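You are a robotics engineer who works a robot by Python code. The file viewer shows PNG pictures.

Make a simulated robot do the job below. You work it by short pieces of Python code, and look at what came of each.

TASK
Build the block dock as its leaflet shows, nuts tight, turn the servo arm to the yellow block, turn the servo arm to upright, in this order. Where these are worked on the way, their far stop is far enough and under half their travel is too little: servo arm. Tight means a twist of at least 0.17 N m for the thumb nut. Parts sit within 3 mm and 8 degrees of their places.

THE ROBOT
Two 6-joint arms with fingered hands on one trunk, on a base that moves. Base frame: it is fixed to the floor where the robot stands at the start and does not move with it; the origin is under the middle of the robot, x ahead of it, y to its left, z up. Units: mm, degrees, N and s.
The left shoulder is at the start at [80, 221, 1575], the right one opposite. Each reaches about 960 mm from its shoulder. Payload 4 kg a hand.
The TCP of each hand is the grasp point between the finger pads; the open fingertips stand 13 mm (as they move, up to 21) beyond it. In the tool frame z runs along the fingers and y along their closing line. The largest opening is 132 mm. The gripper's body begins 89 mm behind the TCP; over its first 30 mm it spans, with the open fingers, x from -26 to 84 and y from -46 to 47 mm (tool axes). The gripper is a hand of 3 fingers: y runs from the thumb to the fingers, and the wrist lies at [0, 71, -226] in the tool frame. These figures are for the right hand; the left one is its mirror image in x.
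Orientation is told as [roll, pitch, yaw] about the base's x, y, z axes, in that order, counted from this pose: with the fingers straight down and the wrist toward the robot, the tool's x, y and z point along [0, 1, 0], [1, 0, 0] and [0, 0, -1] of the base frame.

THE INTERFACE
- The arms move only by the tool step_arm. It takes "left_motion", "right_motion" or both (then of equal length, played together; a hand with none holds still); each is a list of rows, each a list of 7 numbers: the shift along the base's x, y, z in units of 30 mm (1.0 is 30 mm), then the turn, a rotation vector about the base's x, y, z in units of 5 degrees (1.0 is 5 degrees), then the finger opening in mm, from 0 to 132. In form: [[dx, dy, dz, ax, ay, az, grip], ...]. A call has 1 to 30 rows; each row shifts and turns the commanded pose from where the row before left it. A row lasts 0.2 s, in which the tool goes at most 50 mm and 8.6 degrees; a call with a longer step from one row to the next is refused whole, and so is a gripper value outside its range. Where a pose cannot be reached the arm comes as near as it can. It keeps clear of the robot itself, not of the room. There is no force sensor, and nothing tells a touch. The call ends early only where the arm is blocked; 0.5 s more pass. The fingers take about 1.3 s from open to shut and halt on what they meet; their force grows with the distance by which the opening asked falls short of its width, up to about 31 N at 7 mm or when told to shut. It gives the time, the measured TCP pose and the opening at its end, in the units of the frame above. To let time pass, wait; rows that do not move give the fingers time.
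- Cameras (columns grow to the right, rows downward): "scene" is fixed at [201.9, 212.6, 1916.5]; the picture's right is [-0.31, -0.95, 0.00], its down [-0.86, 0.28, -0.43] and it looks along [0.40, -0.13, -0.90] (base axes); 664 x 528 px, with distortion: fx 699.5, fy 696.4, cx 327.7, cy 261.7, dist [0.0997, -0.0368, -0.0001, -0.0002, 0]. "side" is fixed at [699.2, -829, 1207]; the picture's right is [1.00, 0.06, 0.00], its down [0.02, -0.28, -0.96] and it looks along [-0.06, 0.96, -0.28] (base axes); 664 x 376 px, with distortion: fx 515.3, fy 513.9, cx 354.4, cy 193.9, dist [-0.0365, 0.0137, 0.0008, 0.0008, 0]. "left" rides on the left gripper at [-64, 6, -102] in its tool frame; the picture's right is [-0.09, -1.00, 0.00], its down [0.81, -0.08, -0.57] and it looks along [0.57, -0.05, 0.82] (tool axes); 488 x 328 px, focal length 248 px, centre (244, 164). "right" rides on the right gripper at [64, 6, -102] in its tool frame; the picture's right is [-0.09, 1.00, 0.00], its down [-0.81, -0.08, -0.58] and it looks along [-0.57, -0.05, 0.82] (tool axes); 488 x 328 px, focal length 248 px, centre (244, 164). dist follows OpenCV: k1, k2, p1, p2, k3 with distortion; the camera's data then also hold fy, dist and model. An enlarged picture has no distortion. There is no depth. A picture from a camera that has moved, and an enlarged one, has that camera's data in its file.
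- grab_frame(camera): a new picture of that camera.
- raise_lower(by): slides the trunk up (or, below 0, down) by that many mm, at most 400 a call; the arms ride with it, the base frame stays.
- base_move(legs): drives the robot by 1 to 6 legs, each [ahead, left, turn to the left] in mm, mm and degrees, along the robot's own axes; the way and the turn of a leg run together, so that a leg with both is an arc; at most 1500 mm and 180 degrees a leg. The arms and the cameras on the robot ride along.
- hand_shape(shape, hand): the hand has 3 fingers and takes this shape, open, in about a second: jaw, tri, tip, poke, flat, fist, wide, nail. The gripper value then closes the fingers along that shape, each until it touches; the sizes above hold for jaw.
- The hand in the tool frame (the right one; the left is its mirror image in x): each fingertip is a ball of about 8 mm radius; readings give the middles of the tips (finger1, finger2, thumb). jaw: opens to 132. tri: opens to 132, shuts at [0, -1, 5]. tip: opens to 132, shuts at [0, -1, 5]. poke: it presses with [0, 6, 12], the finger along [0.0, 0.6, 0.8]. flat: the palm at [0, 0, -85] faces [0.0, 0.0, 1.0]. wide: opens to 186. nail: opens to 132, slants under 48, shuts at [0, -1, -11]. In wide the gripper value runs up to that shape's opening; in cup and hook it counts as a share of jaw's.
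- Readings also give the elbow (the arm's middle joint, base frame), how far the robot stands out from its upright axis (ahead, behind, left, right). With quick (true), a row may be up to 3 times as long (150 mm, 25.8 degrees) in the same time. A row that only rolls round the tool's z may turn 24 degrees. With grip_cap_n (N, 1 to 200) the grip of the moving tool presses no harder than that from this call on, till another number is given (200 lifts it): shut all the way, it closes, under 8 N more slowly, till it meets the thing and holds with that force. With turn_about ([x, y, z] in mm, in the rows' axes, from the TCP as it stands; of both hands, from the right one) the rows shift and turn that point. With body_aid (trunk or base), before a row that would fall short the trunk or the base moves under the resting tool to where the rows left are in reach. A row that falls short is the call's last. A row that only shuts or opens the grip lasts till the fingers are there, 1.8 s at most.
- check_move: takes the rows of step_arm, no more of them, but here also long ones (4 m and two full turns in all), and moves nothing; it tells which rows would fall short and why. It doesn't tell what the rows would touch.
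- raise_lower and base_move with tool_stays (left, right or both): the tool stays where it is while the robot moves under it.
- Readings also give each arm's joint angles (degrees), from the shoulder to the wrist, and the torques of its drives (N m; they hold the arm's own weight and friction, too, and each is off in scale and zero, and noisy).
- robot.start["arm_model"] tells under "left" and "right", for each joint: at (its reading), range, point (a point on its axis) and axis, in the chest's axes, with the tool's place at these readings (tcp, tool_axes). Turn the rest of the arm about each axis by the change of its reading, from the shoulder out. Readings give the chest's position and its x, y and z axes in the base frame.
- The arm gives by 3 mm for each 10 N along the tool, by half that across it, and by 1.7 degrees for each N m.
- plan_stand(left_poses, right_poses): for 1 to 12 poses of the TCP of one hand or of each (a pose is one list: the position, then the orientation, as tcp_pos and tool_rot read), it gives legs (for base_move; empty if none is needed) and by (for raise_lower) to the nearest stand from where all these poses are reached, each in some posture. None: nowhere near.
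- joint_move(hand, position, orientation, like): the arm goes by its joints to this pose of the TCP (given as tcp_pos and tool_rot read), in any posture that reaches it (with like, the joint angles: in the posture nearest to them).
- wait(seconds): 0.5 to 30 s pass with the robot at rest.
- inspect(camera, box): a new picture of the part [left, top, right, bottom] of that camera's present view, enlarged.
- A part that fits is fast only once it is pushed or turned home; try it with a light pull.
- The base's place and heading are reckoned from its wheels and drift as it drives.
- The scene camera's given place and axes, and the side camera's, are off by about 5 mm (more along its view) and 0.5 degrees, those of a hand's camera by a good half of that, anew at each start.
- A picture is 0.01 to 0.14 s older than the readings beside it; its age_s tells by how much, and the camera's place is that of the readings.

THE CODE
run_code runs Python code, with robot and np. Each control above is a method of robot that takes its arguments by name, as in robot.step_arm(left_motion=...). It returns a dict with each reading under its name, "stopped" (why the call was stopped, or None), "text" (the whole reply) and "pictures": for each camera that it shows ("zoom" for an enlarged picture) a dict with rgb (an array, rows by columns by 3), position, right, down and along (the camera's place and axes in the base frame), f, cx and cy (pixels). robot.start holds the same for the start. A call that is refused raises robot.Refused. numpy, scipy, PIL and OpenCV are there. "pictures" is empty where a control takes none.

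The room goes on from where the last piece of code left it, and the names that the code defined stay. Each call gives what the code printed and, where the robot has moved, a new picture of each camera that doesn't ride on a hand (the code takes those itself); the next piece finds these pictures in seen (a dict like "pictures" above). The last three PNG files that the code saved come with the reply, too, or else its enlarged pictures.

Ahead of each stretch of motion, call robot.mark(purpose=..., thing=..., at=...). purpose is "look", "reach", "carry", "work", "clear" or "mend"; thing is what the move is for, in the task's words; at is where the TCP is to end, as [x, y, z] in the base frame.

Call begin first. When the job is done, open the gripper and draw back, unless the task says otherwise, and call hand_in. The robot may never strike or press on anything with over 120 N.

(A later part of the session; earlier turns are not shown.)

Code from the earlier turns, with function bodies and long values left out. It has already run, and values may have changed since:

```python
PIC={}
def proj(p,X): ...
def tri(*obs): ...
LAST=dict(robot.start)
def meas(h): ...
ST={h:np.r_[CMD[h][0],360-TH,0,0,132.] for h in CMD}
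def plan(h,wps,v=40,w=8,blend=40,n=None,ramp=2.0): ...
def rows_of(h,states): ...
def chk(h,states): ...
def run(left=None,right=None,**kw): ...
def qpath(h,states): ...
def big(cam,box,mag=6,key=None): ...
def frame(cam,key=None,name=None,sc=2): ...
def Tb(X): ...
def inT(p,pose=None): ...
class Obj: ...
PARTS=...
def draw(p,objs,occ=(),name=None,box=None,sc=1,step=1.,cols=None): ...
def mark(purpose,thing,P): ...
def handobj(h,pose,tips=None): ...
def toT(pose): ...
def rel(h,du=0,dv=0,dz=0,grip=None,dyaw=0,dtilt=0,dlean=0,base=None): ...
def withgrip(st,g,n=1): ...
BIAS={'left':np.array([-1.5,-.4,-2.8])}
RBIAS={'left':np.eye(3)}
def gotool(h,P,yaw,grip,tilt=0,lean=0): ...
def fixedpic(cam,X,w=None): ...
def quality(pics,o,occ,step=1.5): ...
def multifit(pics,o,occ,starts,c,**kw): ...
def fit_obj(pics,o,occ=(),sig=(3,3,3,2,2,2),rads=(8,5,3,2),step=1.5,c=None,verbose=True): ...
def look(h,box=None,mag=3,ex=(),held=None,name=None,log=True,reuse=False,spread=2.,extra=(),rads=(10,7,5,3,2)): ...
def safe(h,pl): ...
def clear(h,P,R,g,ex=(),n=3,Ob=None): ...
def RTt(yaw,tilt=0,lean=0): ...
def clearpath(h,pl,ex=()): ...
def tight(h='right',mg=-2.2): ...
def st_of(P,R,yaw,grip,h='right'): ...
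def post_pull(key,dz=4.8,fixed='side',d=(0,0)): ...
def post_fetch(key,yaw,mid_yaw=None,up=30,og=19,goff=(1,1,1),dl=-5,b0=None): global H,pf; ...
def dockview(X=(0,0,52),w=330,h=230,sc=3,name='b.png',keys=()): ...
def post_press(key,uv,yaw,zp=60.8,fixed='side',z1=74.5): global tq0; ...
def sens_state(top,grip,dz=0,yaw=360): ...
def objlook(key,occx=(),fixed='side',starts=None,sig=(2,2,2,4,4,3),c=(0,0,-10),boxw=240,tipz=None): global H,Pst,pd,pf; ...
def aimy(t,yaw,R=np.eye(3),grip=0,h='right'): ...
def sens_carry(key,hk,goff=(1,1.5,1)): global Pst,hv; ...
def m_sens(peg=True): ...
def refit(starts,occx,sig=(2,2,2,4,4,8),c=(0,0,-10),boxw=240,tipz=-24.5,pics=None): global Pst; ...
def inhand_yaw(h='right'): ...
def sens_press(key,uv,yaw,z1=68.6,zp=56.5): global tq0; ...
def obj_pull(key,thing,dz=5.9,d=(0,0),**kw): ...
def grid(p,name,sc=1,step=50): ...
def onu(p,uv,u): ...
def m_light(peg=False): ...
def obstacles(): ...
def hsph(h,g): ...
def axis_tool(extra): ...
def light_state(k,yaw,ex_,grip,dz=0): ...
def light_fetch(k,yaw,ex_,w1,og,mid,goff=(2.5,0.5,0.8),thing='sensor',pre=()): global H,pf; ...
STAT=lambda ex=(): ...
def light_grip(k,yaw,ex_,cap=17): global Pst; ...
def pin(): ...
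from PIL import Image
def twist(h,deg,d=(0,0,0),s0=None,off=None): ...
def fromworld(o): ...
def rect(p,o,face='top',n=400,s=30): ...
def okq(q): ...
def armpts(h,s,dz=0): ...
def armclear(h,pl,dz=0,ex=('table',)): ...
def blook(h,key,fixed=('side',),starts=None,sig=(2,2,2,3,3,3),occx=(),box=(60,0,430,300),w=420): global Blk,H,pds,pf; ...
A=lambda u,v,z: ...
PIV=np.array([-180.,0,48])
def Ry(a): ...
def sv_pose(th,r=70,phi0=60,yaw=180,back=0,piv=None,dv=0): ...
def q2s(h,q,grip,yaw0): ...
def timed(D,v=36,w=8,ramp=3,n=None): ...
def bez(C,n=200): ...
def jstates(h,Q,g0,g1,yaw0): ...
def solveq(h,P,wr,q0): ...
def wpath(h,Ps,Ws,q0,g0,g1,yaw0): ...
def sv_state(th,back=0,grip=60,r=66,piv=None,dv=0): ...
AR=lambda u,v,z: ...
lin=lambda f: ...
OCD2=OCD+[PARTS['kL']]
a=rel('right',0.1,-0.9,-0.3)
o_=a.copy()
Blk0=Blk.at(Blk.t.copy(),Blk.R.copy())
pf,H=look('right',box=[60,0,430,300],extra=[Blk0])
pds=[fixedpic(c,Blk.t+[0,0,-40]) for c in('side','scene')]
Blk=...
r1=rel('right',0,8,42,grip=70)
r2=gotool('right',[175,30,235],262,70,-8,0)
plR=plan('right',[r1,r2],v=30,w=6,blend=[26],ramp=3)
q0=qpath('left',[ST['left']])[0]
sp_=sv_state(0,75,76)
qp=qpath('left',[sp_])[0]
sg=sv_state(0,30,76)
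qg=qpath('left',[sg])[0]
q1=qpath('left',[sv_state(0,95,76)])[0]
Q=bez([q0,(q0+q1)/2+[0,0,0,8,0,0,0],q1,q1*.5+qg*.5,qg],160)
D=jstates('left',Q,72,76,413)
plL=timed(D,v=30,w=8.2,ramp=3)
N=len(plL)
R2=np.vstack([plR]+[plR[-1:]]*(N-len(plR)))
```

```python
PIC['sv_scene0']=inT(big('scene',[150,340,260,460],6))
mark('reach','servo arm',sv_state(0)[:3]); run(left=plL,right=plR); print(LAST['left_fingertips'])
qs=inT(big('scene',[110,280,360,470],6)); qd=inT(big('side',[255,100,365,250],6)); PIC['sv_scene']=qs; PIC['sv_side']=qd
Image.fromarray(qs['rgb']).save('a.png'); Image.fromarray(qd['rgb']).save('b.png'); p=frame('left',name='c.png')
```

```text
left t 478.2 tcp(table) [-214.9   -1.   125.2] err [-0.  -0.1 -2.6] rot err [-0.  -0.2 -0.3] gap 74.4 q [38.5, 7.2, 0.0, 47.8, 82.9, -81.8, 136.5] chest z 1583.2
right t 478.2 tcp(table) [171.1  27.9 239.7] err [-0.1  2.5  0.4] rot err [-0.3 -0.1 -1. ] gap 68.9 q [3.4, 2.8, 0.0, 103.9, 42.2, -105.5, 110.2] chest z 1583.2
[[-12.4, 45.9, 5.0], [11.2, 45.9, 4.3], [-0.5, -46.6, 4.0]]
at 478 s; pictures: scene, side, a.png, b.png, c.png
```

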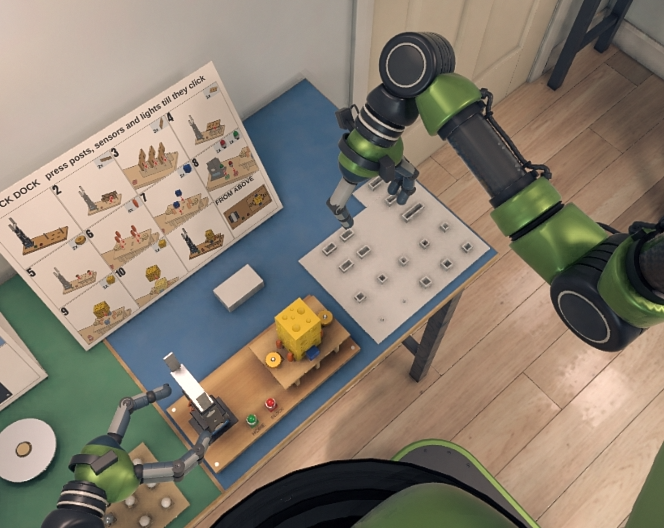

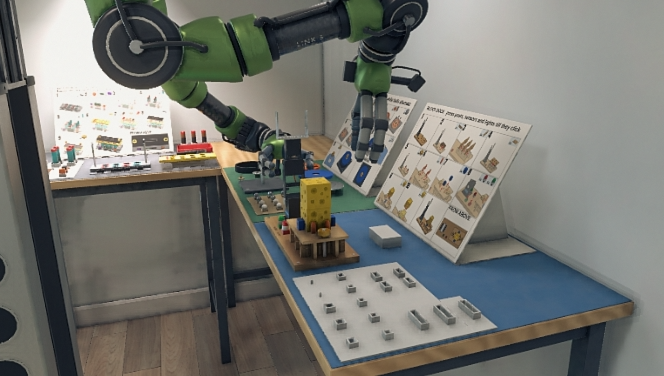

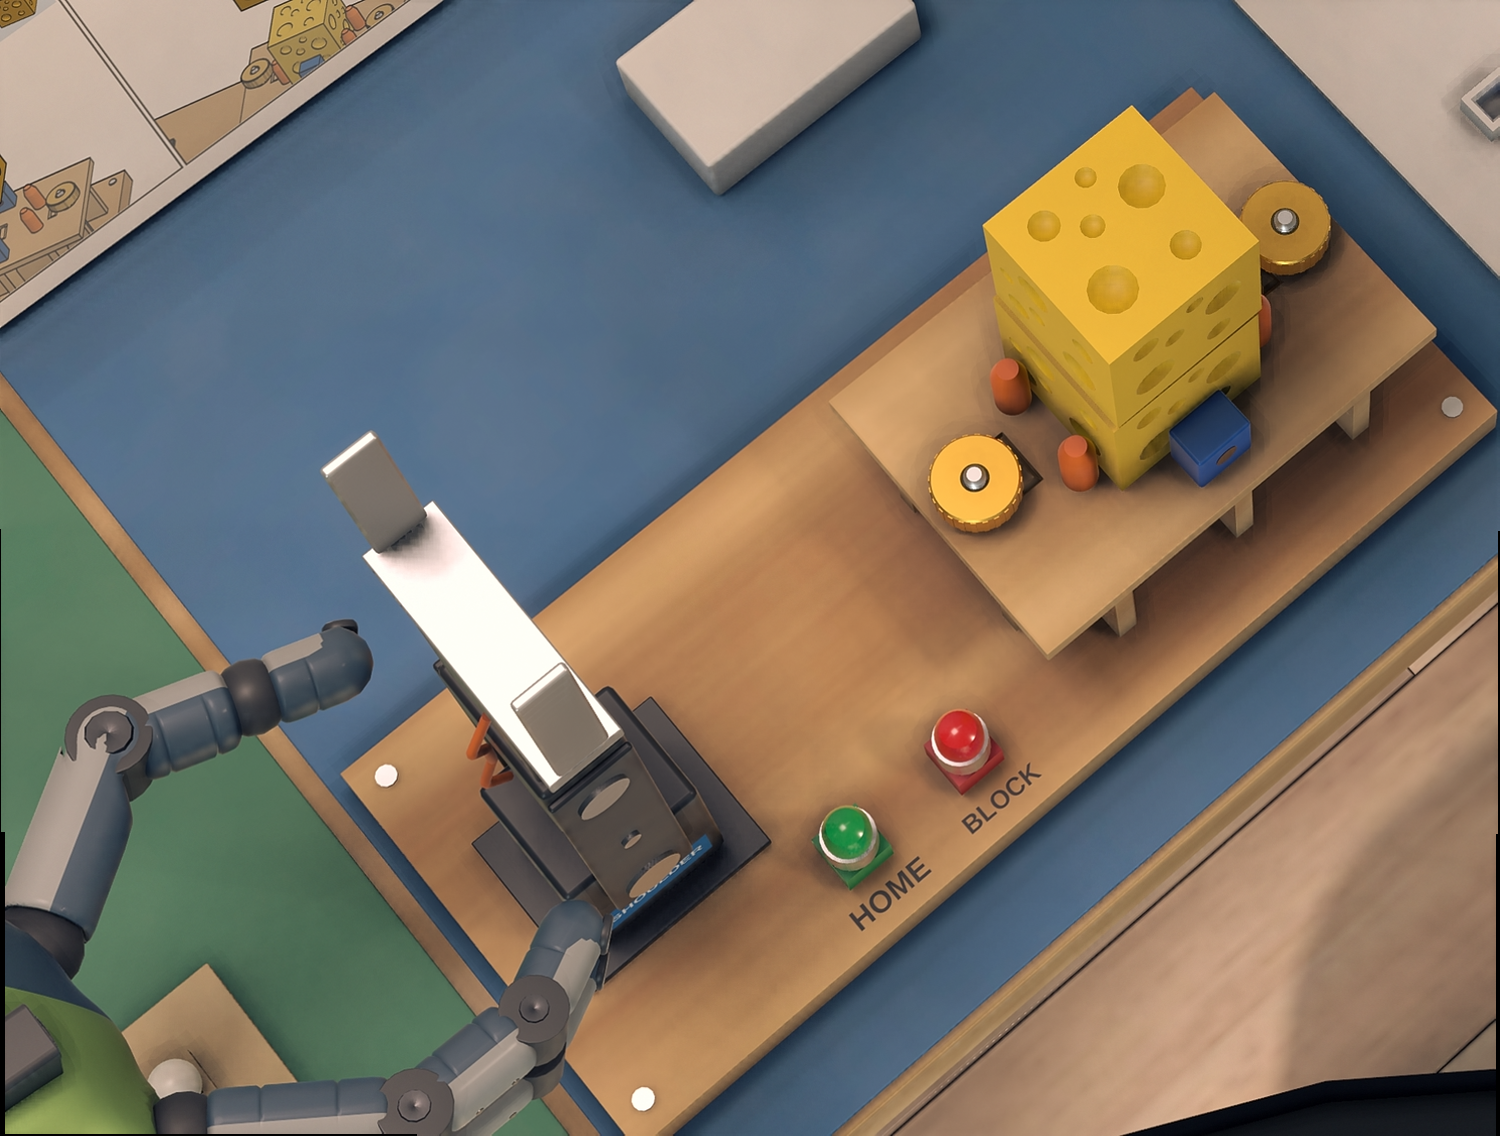

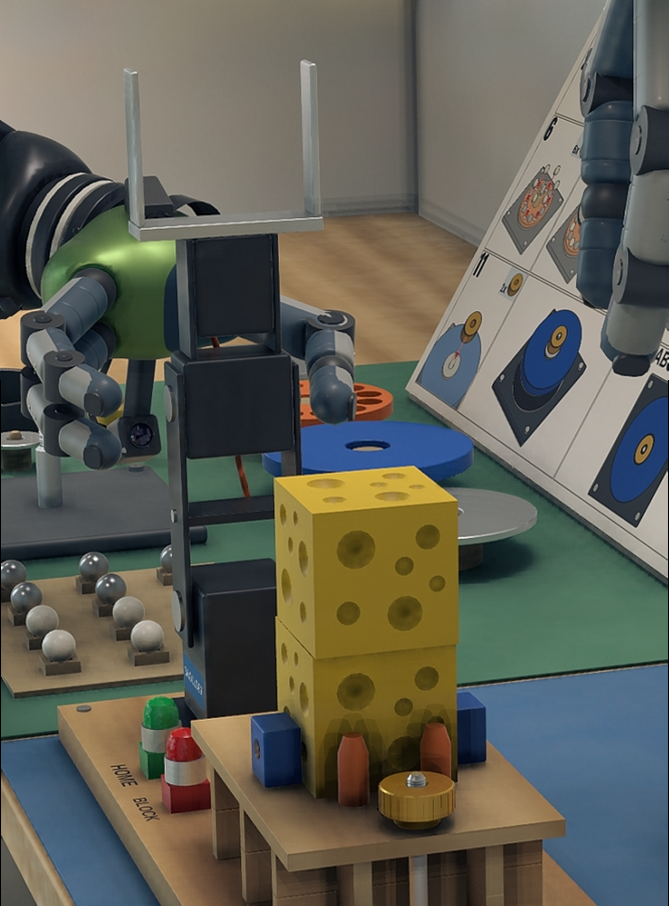

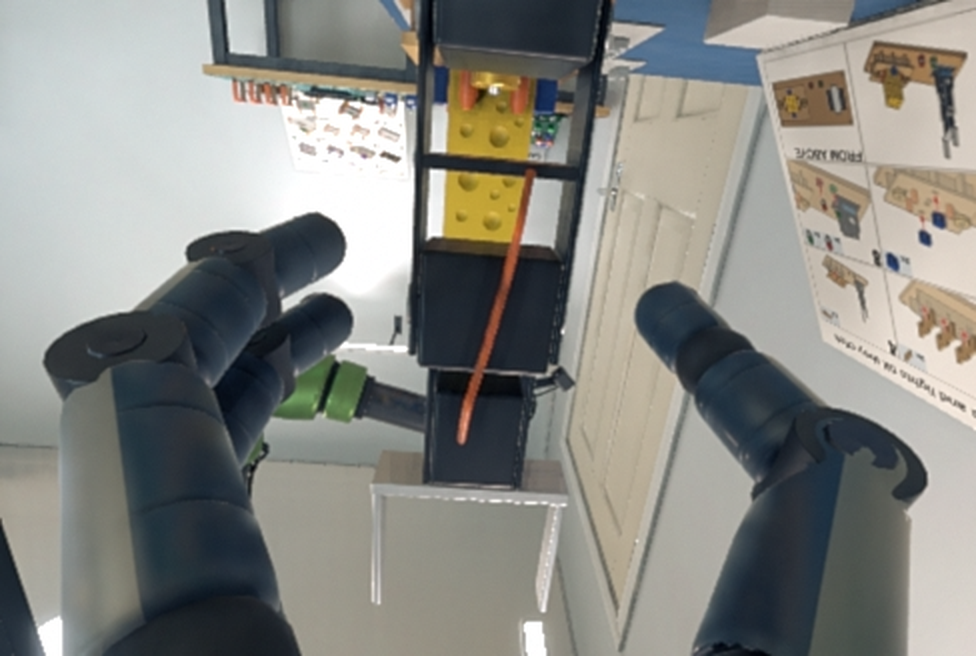

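```python
def m_servo(vo=35,vi=32,zt=208,zb=(146,151)):
    o=Obj().box(0,0,20,2*vo+1,zb[0],zb[1]).box(0,(vo+vi)/2,14,vo-vi,zb[1],zt).box(0,-(vo+vi)/2,14,vo-vi,zb[1],zt)
    o.box(0,0,20,34,101,146).box(0,0,28,40,64,101).box(0,21.5,24,3,-11,96).box(0,-21.5,24,3,-11,96); return o
SV=m_servo().at(PIV.copy(),np.eye(3)); SV=fit_obj([qs,qd],SV,[PARTS['kR']],sig=(3,3,3,.3,2,.3),rads=(8,5,3,2),step=1.)
draw(qs,[SV],[],'a.png',box=[250,380,850,1050],sc=1.5); draw(qd,[SV],[PARTS['kR']],'b.png',box=[0,30,400,700],sc=1.7)
P,R=toT(meas('left')); ft=np.array(LAST['left_fingertips']); X=ft@R.T+P
# picked tip centres (scene thumb; side finger1, finger2, thumb)
Xt,e=tri((qs,np.array([337,660.])),(qd,np.array([333,401.]))); print('thumb',Xt,e,'given',X[2],Xt-X[2],'bias',P+Xt-X[2]-Tb(ST['left'][:3]))
print([proj(qd,x+Xt-X[2]).round() for x in X],[proj(qs,x+Xt-X[2]).round() for x in X])
```

```text
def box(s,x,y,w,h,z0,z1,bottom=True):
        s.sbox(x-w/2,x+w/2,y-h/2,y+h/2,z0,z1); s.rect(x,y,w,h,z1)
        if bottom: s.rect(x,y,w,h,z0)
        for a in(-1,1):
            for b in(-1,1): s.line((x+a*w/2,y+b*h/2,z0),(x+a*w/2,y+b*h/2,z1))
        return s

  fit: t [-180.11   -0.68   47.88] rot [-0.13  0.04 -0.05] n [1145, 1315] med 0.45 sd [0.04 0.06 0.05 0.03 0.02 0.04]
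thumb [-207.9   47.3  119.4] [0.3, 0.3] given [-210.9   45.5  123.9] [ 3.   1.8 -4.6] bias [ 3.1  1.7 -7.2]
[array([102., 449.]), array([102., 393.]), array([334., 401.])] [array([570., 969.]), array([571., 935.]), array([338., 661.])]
at 478 s; pictures: a.png, b.png
```

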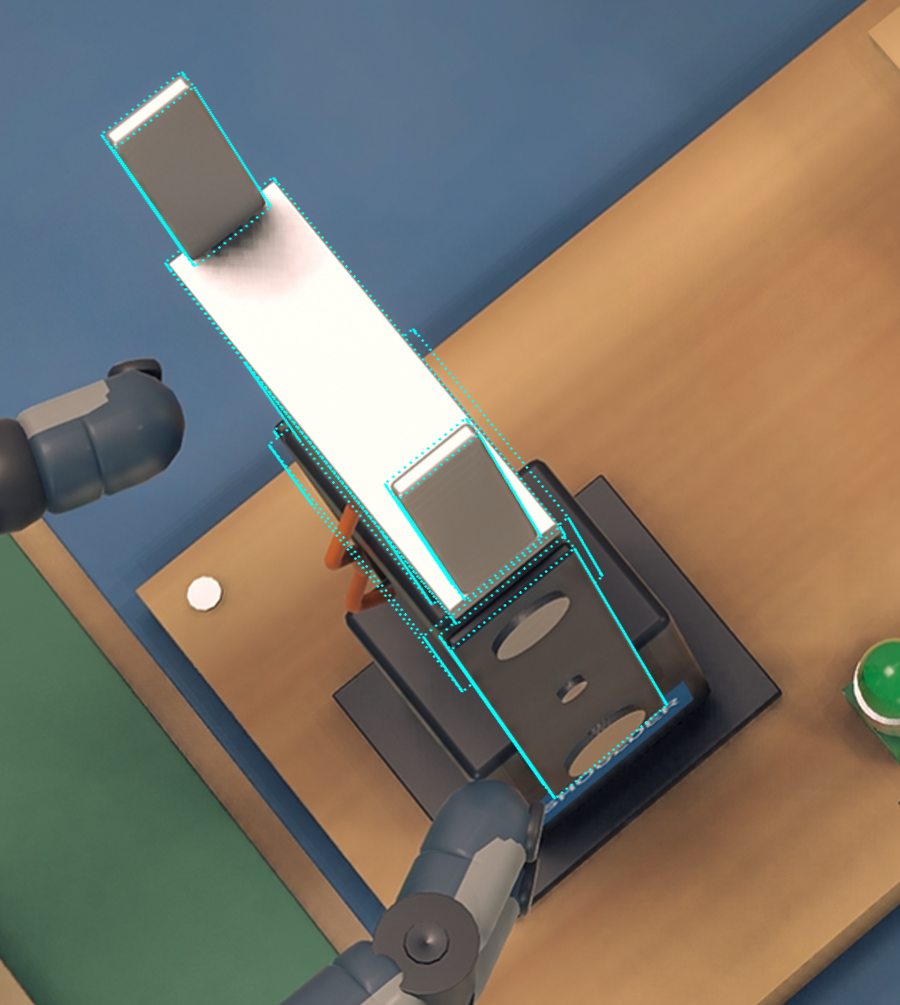

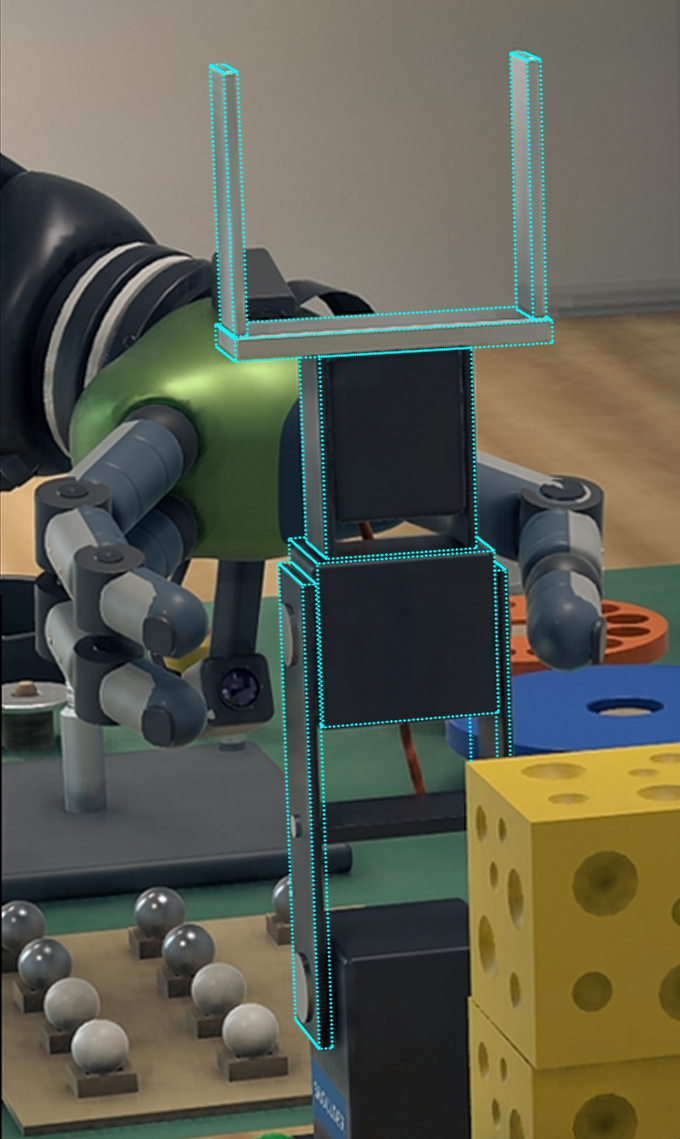

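```python
print('pivot disc',tri((qs,np.array([607/1.5+250,743/1.5+380])),(qd,np.array([303/1.7,988/1.7+30]))),'elbow disc',tri((qs,np.array([533/1.5+250,626/1.5+380])),(qd,np.array([289/1.7,635/1.7+30]))))
PIV=np.array([-180.1,-0.5,48.]); BIAS['left']=np.array([3.1,1.7,-7.2]); RBIAS['left']=np.eye(3)
def sv_state(th,back=0,grip=0,r=66):
    t=76-0.58*th; R=Ry(-t)@RTt(180); c=PIV+Ry(th)@[0,0,r]; s=st_of(c-R@[0,0.6,4.5+back],R,540,grip,'left'); s[2]-=1.2*th/70; return s
g=sv_state(0,0,66); pl=plan('left',[g],v=10,ramp=2); clearpath('left',pl); mark('reach','servo arm',g[:3])
run(left=withgrip(pl,0),grip_cap_n=10); print(LAST['left_fingertips'])
def svlook(th0,name=('a.png','b.png'),starts=(0,)):
    global qs,qd,SV
    qs=inT(big('scene',[130,280,345,470],6)); qd=inT(big('side',[255,100,365,250],6)); P,R=toT(meas('left')); Hh=handobj('left',(P+[3,1.8,-4.6],R)); res=[]
    for d in starts:
        o=m_servo().at(PIV.copy(),Ry(th0+d)); o=fit_obj([qs,qd],o,[Hh,PARTS['kR'],PARTS['kL']],sig=(.05,.05,.05,.02,6,.02),rads=(14,9,5,3,2),step=1.,verbose=False); res.append((quality([qs,qd],o,[Hh,PARTS['kR'],PARTS['kL']]),o))
    res.sort(key=lambda x:-x[0]); SV=res[0][1]; ang=np.degrees(np.arctan2(SV.R[0,2],SV.R[2,2])); print('  servo angle %.2f'%ang,'q',[round(r[0],2) for r in res])
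    draw(qs,[SV],[Hh,PARTS['kR'],PARTS['kL']],name[0],step=2.); draw(qd,[SV],[Hh,PARTS['kR'],PARTS['kL']],name[1],step=2.,sc=1.2); return ang
svlook(0)
```

```text
pivot disc (array([-180. ,  -24.7,   47.9]), [0.3, 0.3]) elbow disc (array([-179.8,  -24.6,  130.1]), [0.2, 0.2])
  clear [('servo', (7.7, 4)), ('table', (68.3, 4)), ('green', (77.0, 4)), ('board', (92.4, 4)), ('sockG', (93.7, 3))]
left t 481.1 tcp(table) [-186.2   -1.6  120.8] err [ 0.  -1.3 -1.5] rot err [-0.  -0.2 -0.3] gap 42.9 q [34.8, 5.0, 0.0, 49.2, 85.1, -78.8, 136.1] chest z 1583.2
[[-11.7, 29.0, 4.9], [11.5, 28.7, 5.2], [-0.2, -29.9, 4.0]]
  servo angle 0.03 q [np.float64(0.49)]
at 481 s; pictures: scene, side, a.png, b.png
```

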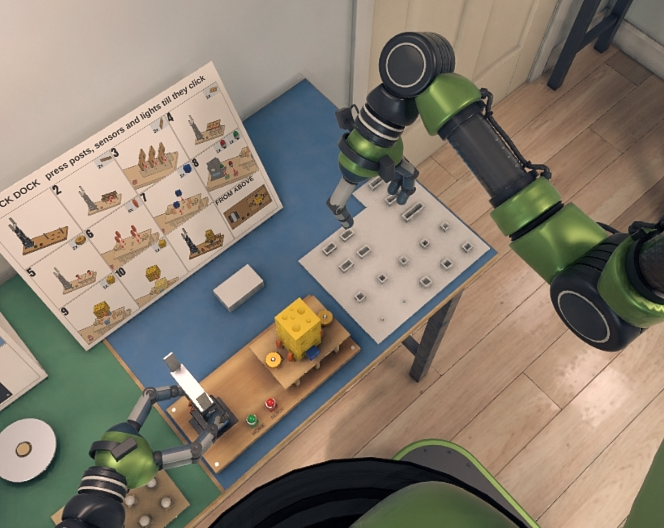

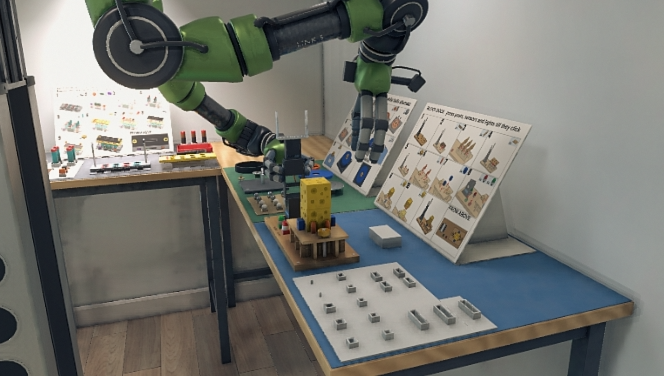

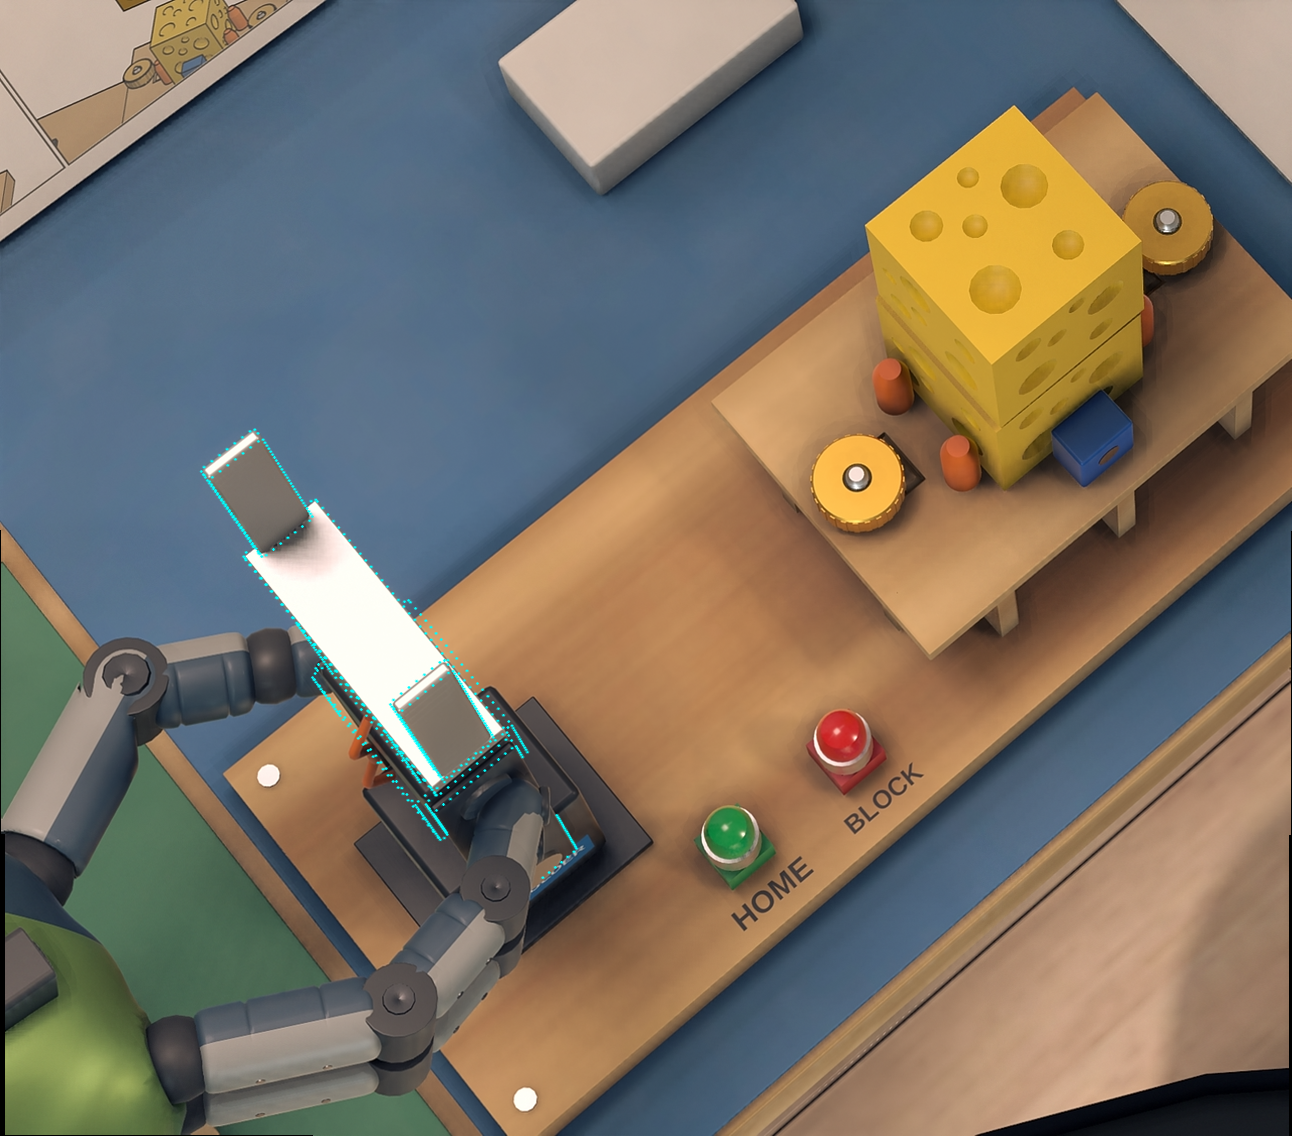

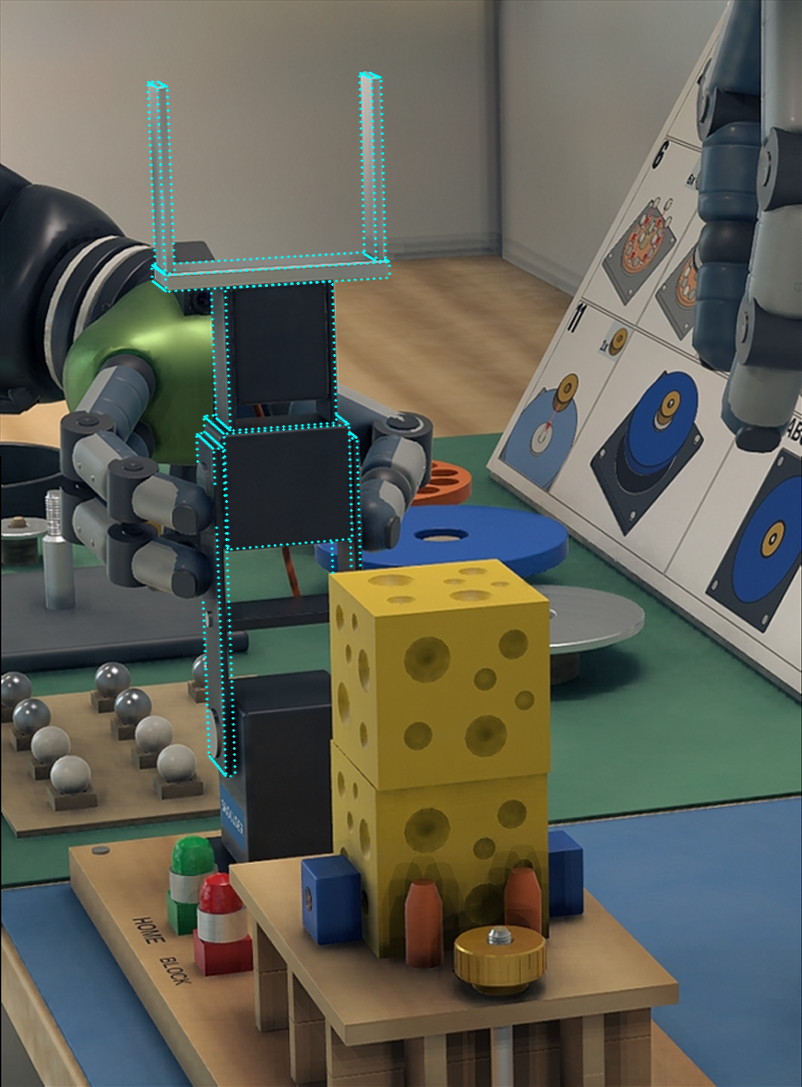

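```python
def arc(a,b,rate=4.5,ramp=2): 
    D=np.array([sv_state(t) for t in np.linspace(a,b,100)]); n=max(1,int(np.ceil(abs(b-a)/rate+ramp*min(1,abs(b-a)/rate/2)))); return timed(D,ramp=ramp,n=n)
full=arc(0,78); chk('left',full); clearpath('left',full,('servo',)); armclear('left',full,ex=('servo',)); print(robot.check_move(left_motion=rows_of('left',full))['text'][:200])
tqL=np.array(LAST['left_joint torques']); mark('work','servo arm',sv_state(70)[:3]); run(left=arc(0,12,4,1.5)); print(LAST['left_fingertips'],np.array(LAST['left_joint torques'])-tqL)
svlook(11,starts=(0,-4,-8))
```

```text
left 20 rows; qmin [  4. -13.   0.  52.  43. -78. 137.] qmax [ 35.   4.   0.  86.  85. -38. 162.] maxstep 4.0
  clear [('green', (30.6, 19)), ('nut1', (33.0, 19)), ('deck', (34.6, 19)), ('red', (37.3, 19)), ('studL', (58.4, 13))]
  arm [('table', (119.0, 0)), ('board', (183.6, 0)), ('kR', (192.8, 19))]
every row is in reach
left fingertips at the last pose, as now bent (base frame): [[495.0, 242.0, 866.0], [504.0, 223.0, 879.0], [553.0, 256.0, 873.0]]
left t 482.6 tcp(table) [-176.5   -1.6  119. ] err [ 0.   2.8 -2.2] rot err [ 0.1 -0.1 -0.1] gap 43.0 q [31.7, -0.7, 0.0, 61.7, 80.9, -73.1, 139.8] chest z 1584.3
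[[-11.7, 29.0, 4.9], [11.5, 28.7, 5.2], [-0.2, -29.9, 4.0]] [-1.8 -3.  -0.3 -0.5 -0.2  0.  -0. ]
  servo angle 9.74 q [np.float64(0.51), np.float64(0.35), np.float64(0.18)]
at 483 s; pictures: scene, side, a.png, b.png
```

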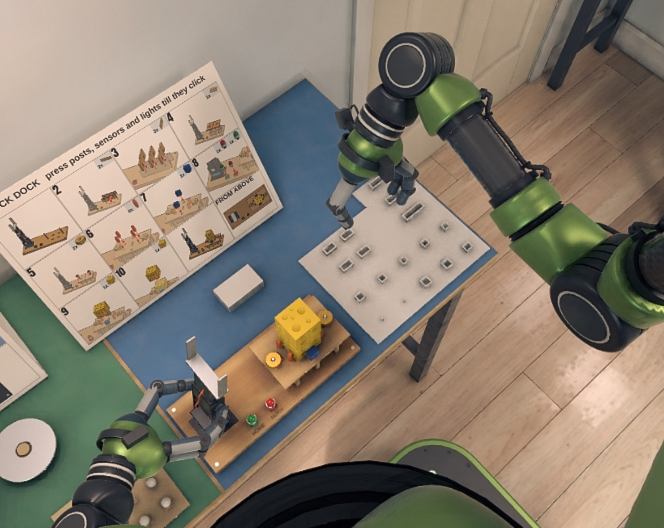

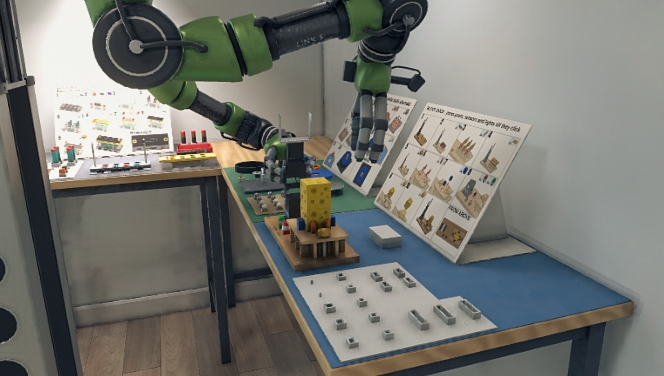

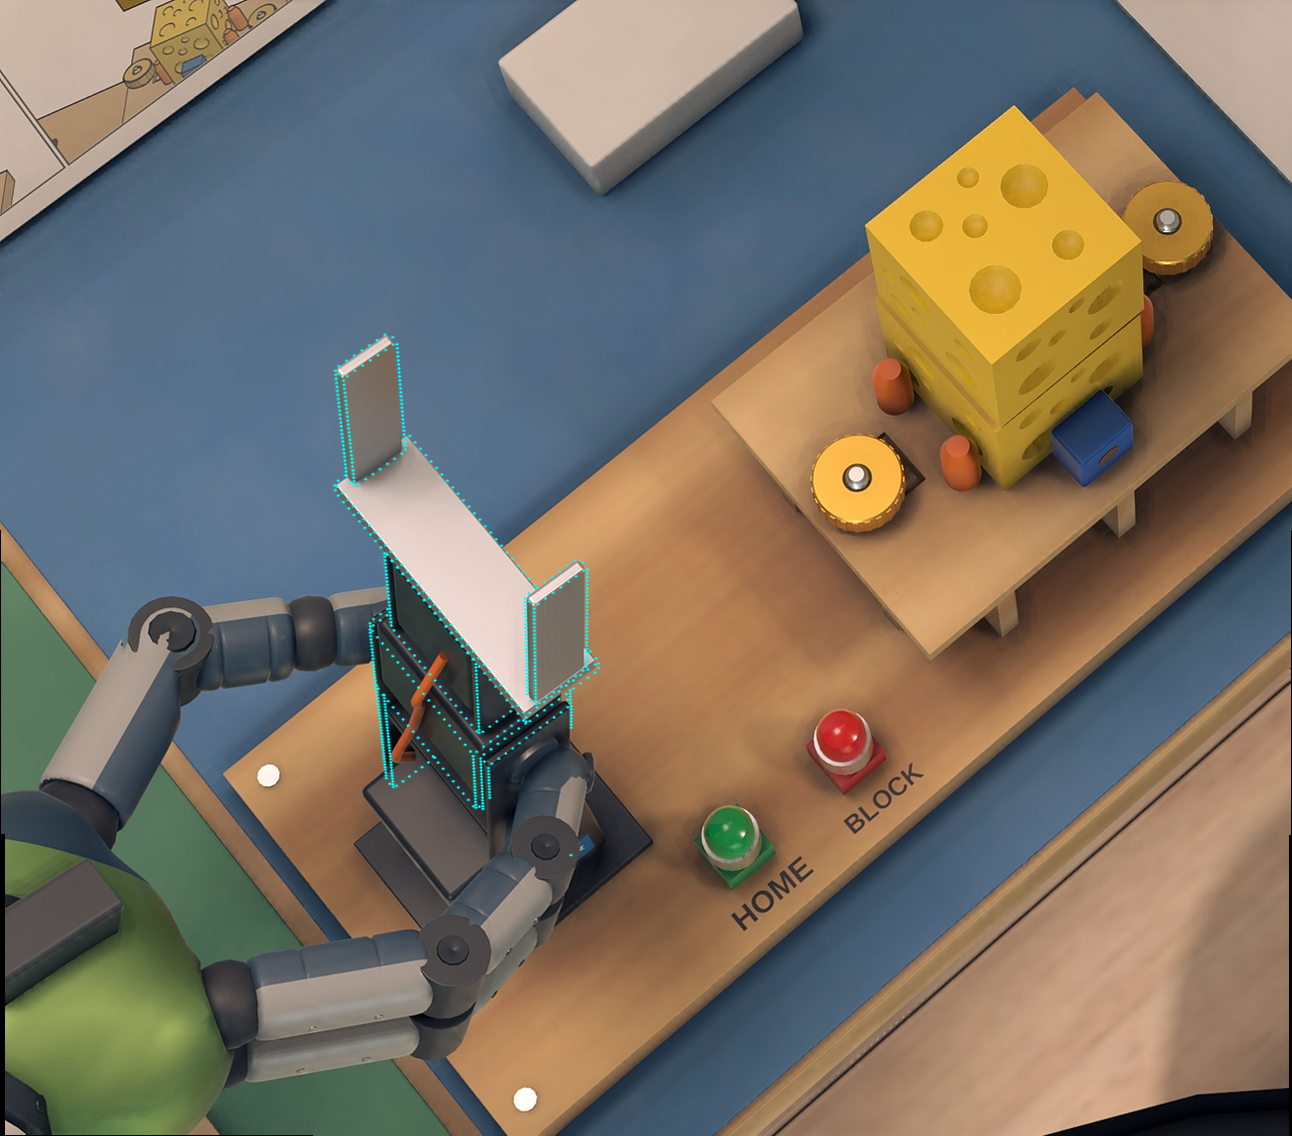

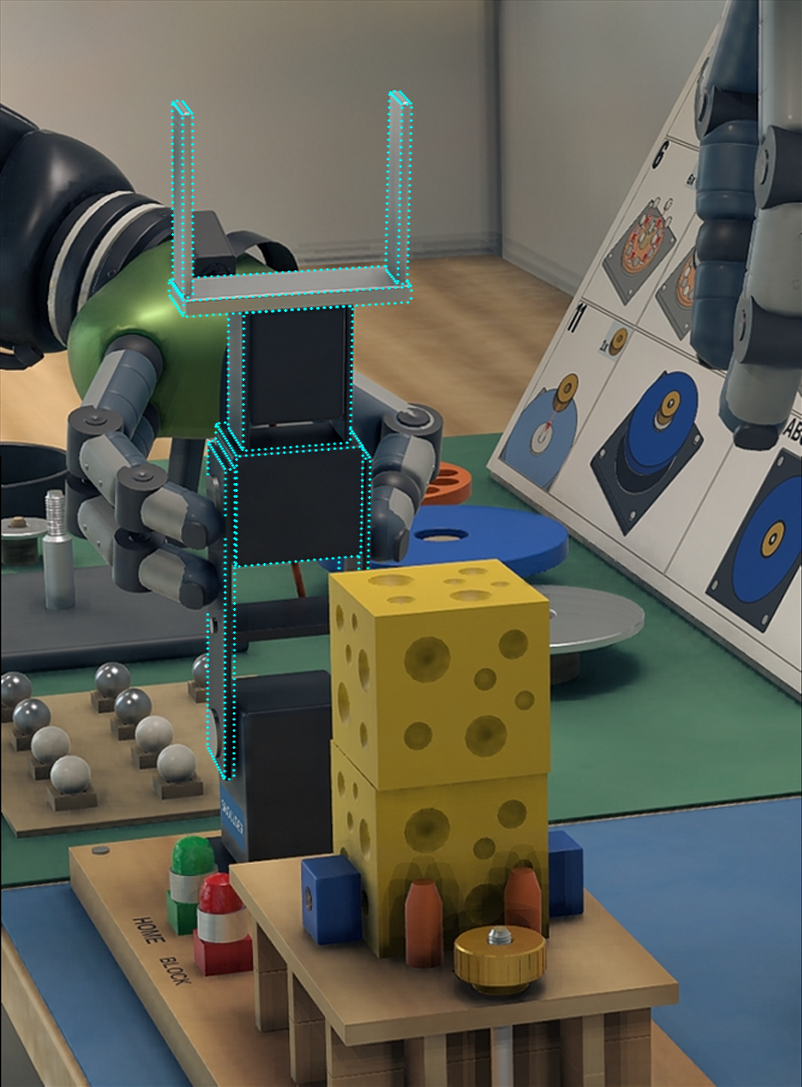

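```python
mark('work','servo arm',sv_state(70)[:3]); run(left=arc(12,59,5,2)); print(LAST['left_fingertips'],np.array(LAST['left_joint torques'])-tqL)
svlook(56,starts=(0,-3,-6,3,-9))
```

```text
left t 485.4 tcp(table) [-131.5   -1.8   90.2] err [-0.2  1.9 -1.3] rot err [0.  0.1 0. ] gap 43.1 q [12.4, -11.7, 0.0, 83.9, 58.5, -47.6, 151.9] chest z 1583.1
[[-11.7, 29.0, 4.9], [12.2, 30.6, 5.2], [-0.2, -29.9, 4.0]] [-1.4 -4.5 -0.2  0.9  0.   0.6  0.1]
  servo angle 56.83 q [np.float64(0.5), np.float64(0.5), np.float64(0.23), np.float64(0.16), np.float64(0.14)]
at 485 s; pictures: scene, side, a.png, b.png
```

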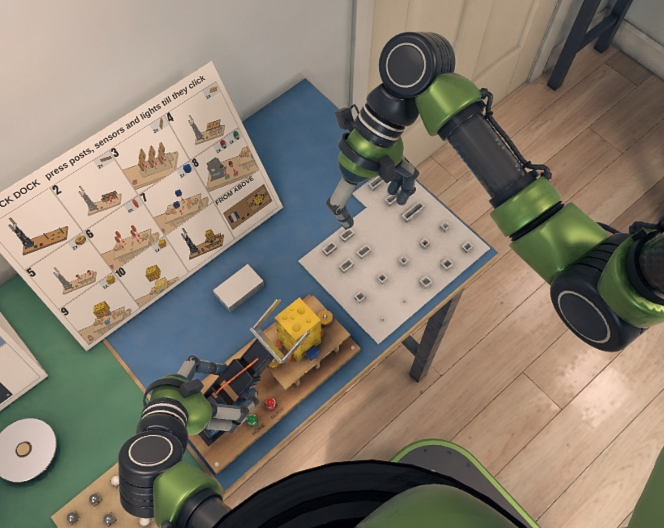

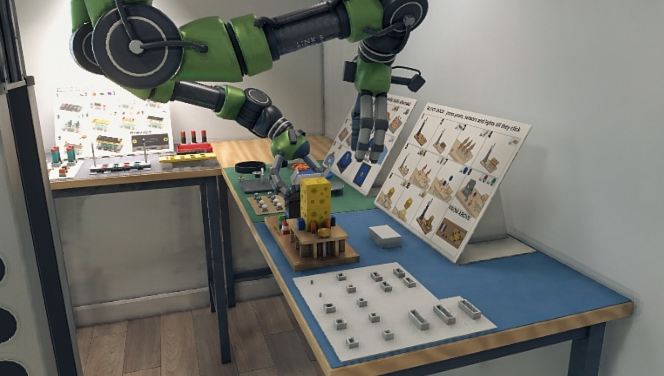

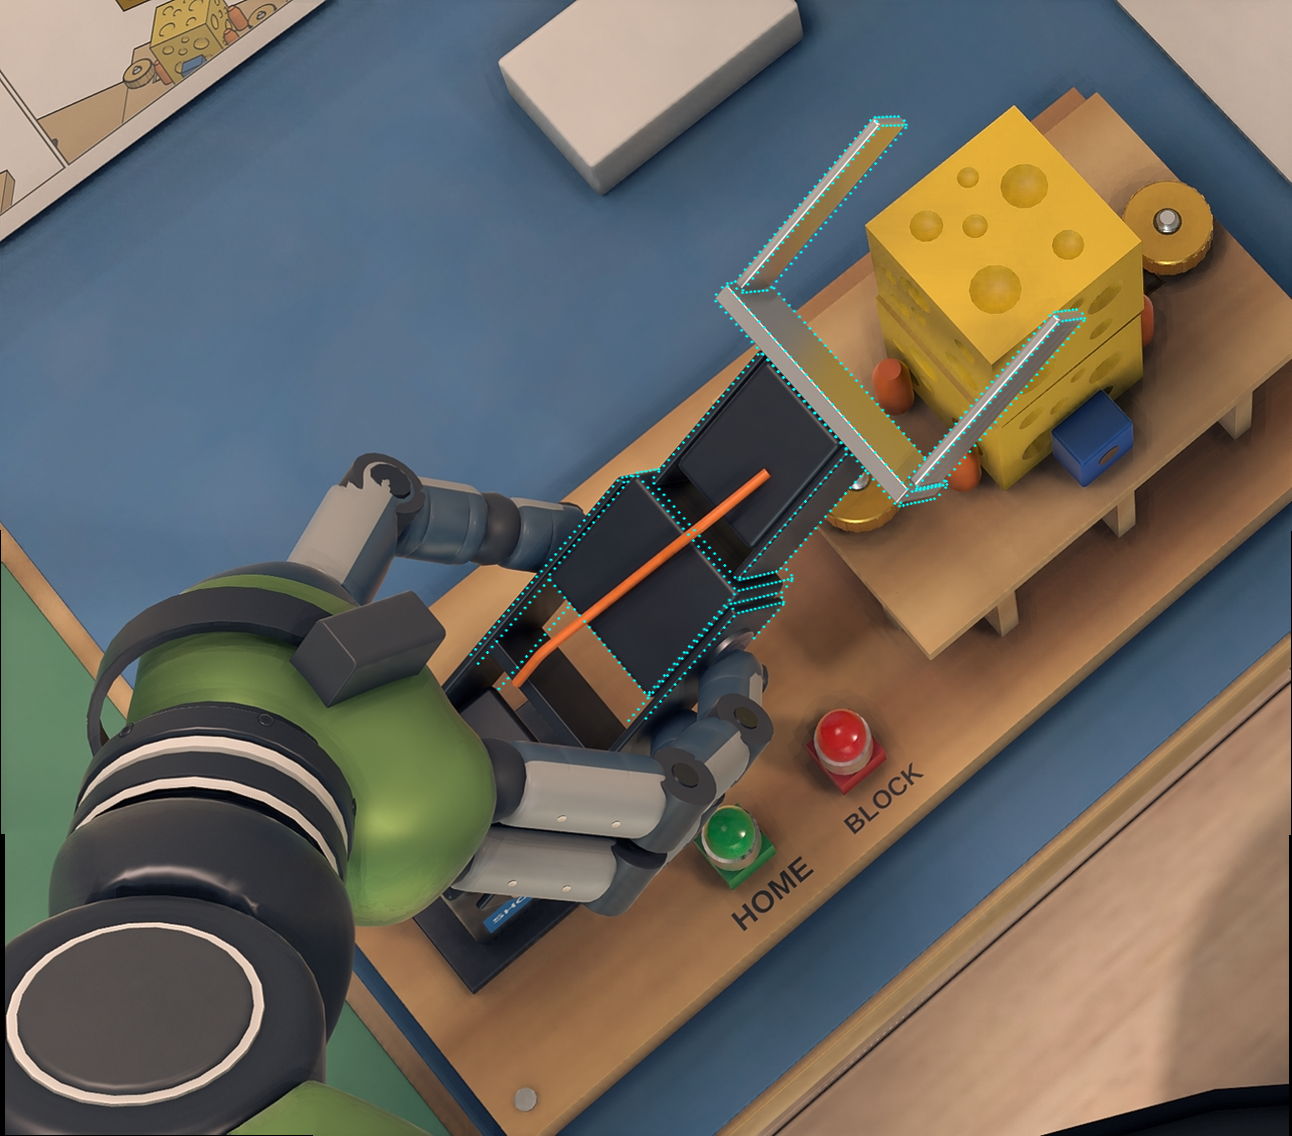

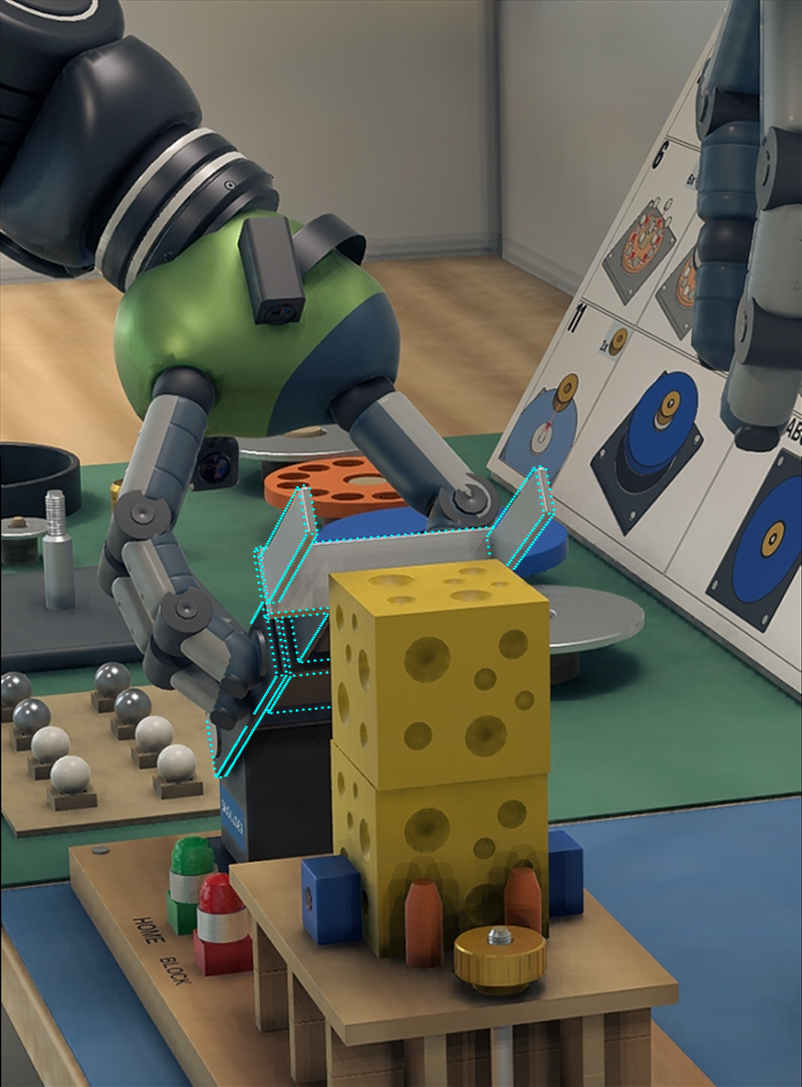

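```python
mark('work','servo arm',sv_state(70)[:3]); run(left=arc(59,69,2.5,1.5)); print(LAST['left_fingertips'],np.array(LAST['left_joint torques'])-tqL)
svlook(66,starts=(0,-2.5,-5,2.5,-7.5))
```

```text
left t 487.0 tcp(table) [-124.8   -2.    80.6] err [-0.4  0.6 -0.7] rot err [ 0.  -0.1  0. ] gap 43.1 q [7.7, -12.6, 0.0, 85.3, 51.5, -42.1, 156.3] chest z 1583.1
[[-11.7, 29.0, 4.9], [12.2, 30.6, 5.2], [-0.2, -29.9, 4.0]] [-1.2 -4.7 -0.2  0.7 -0.2  0.7  0. ]
  servo angle 66.75 q [np.float64(0.47), np.float64(0.42), np.float64(0.21), np.float64(0.21), np.float64(0.16)]
at 487 s; pictures: scene, side, a.png, b.png
```

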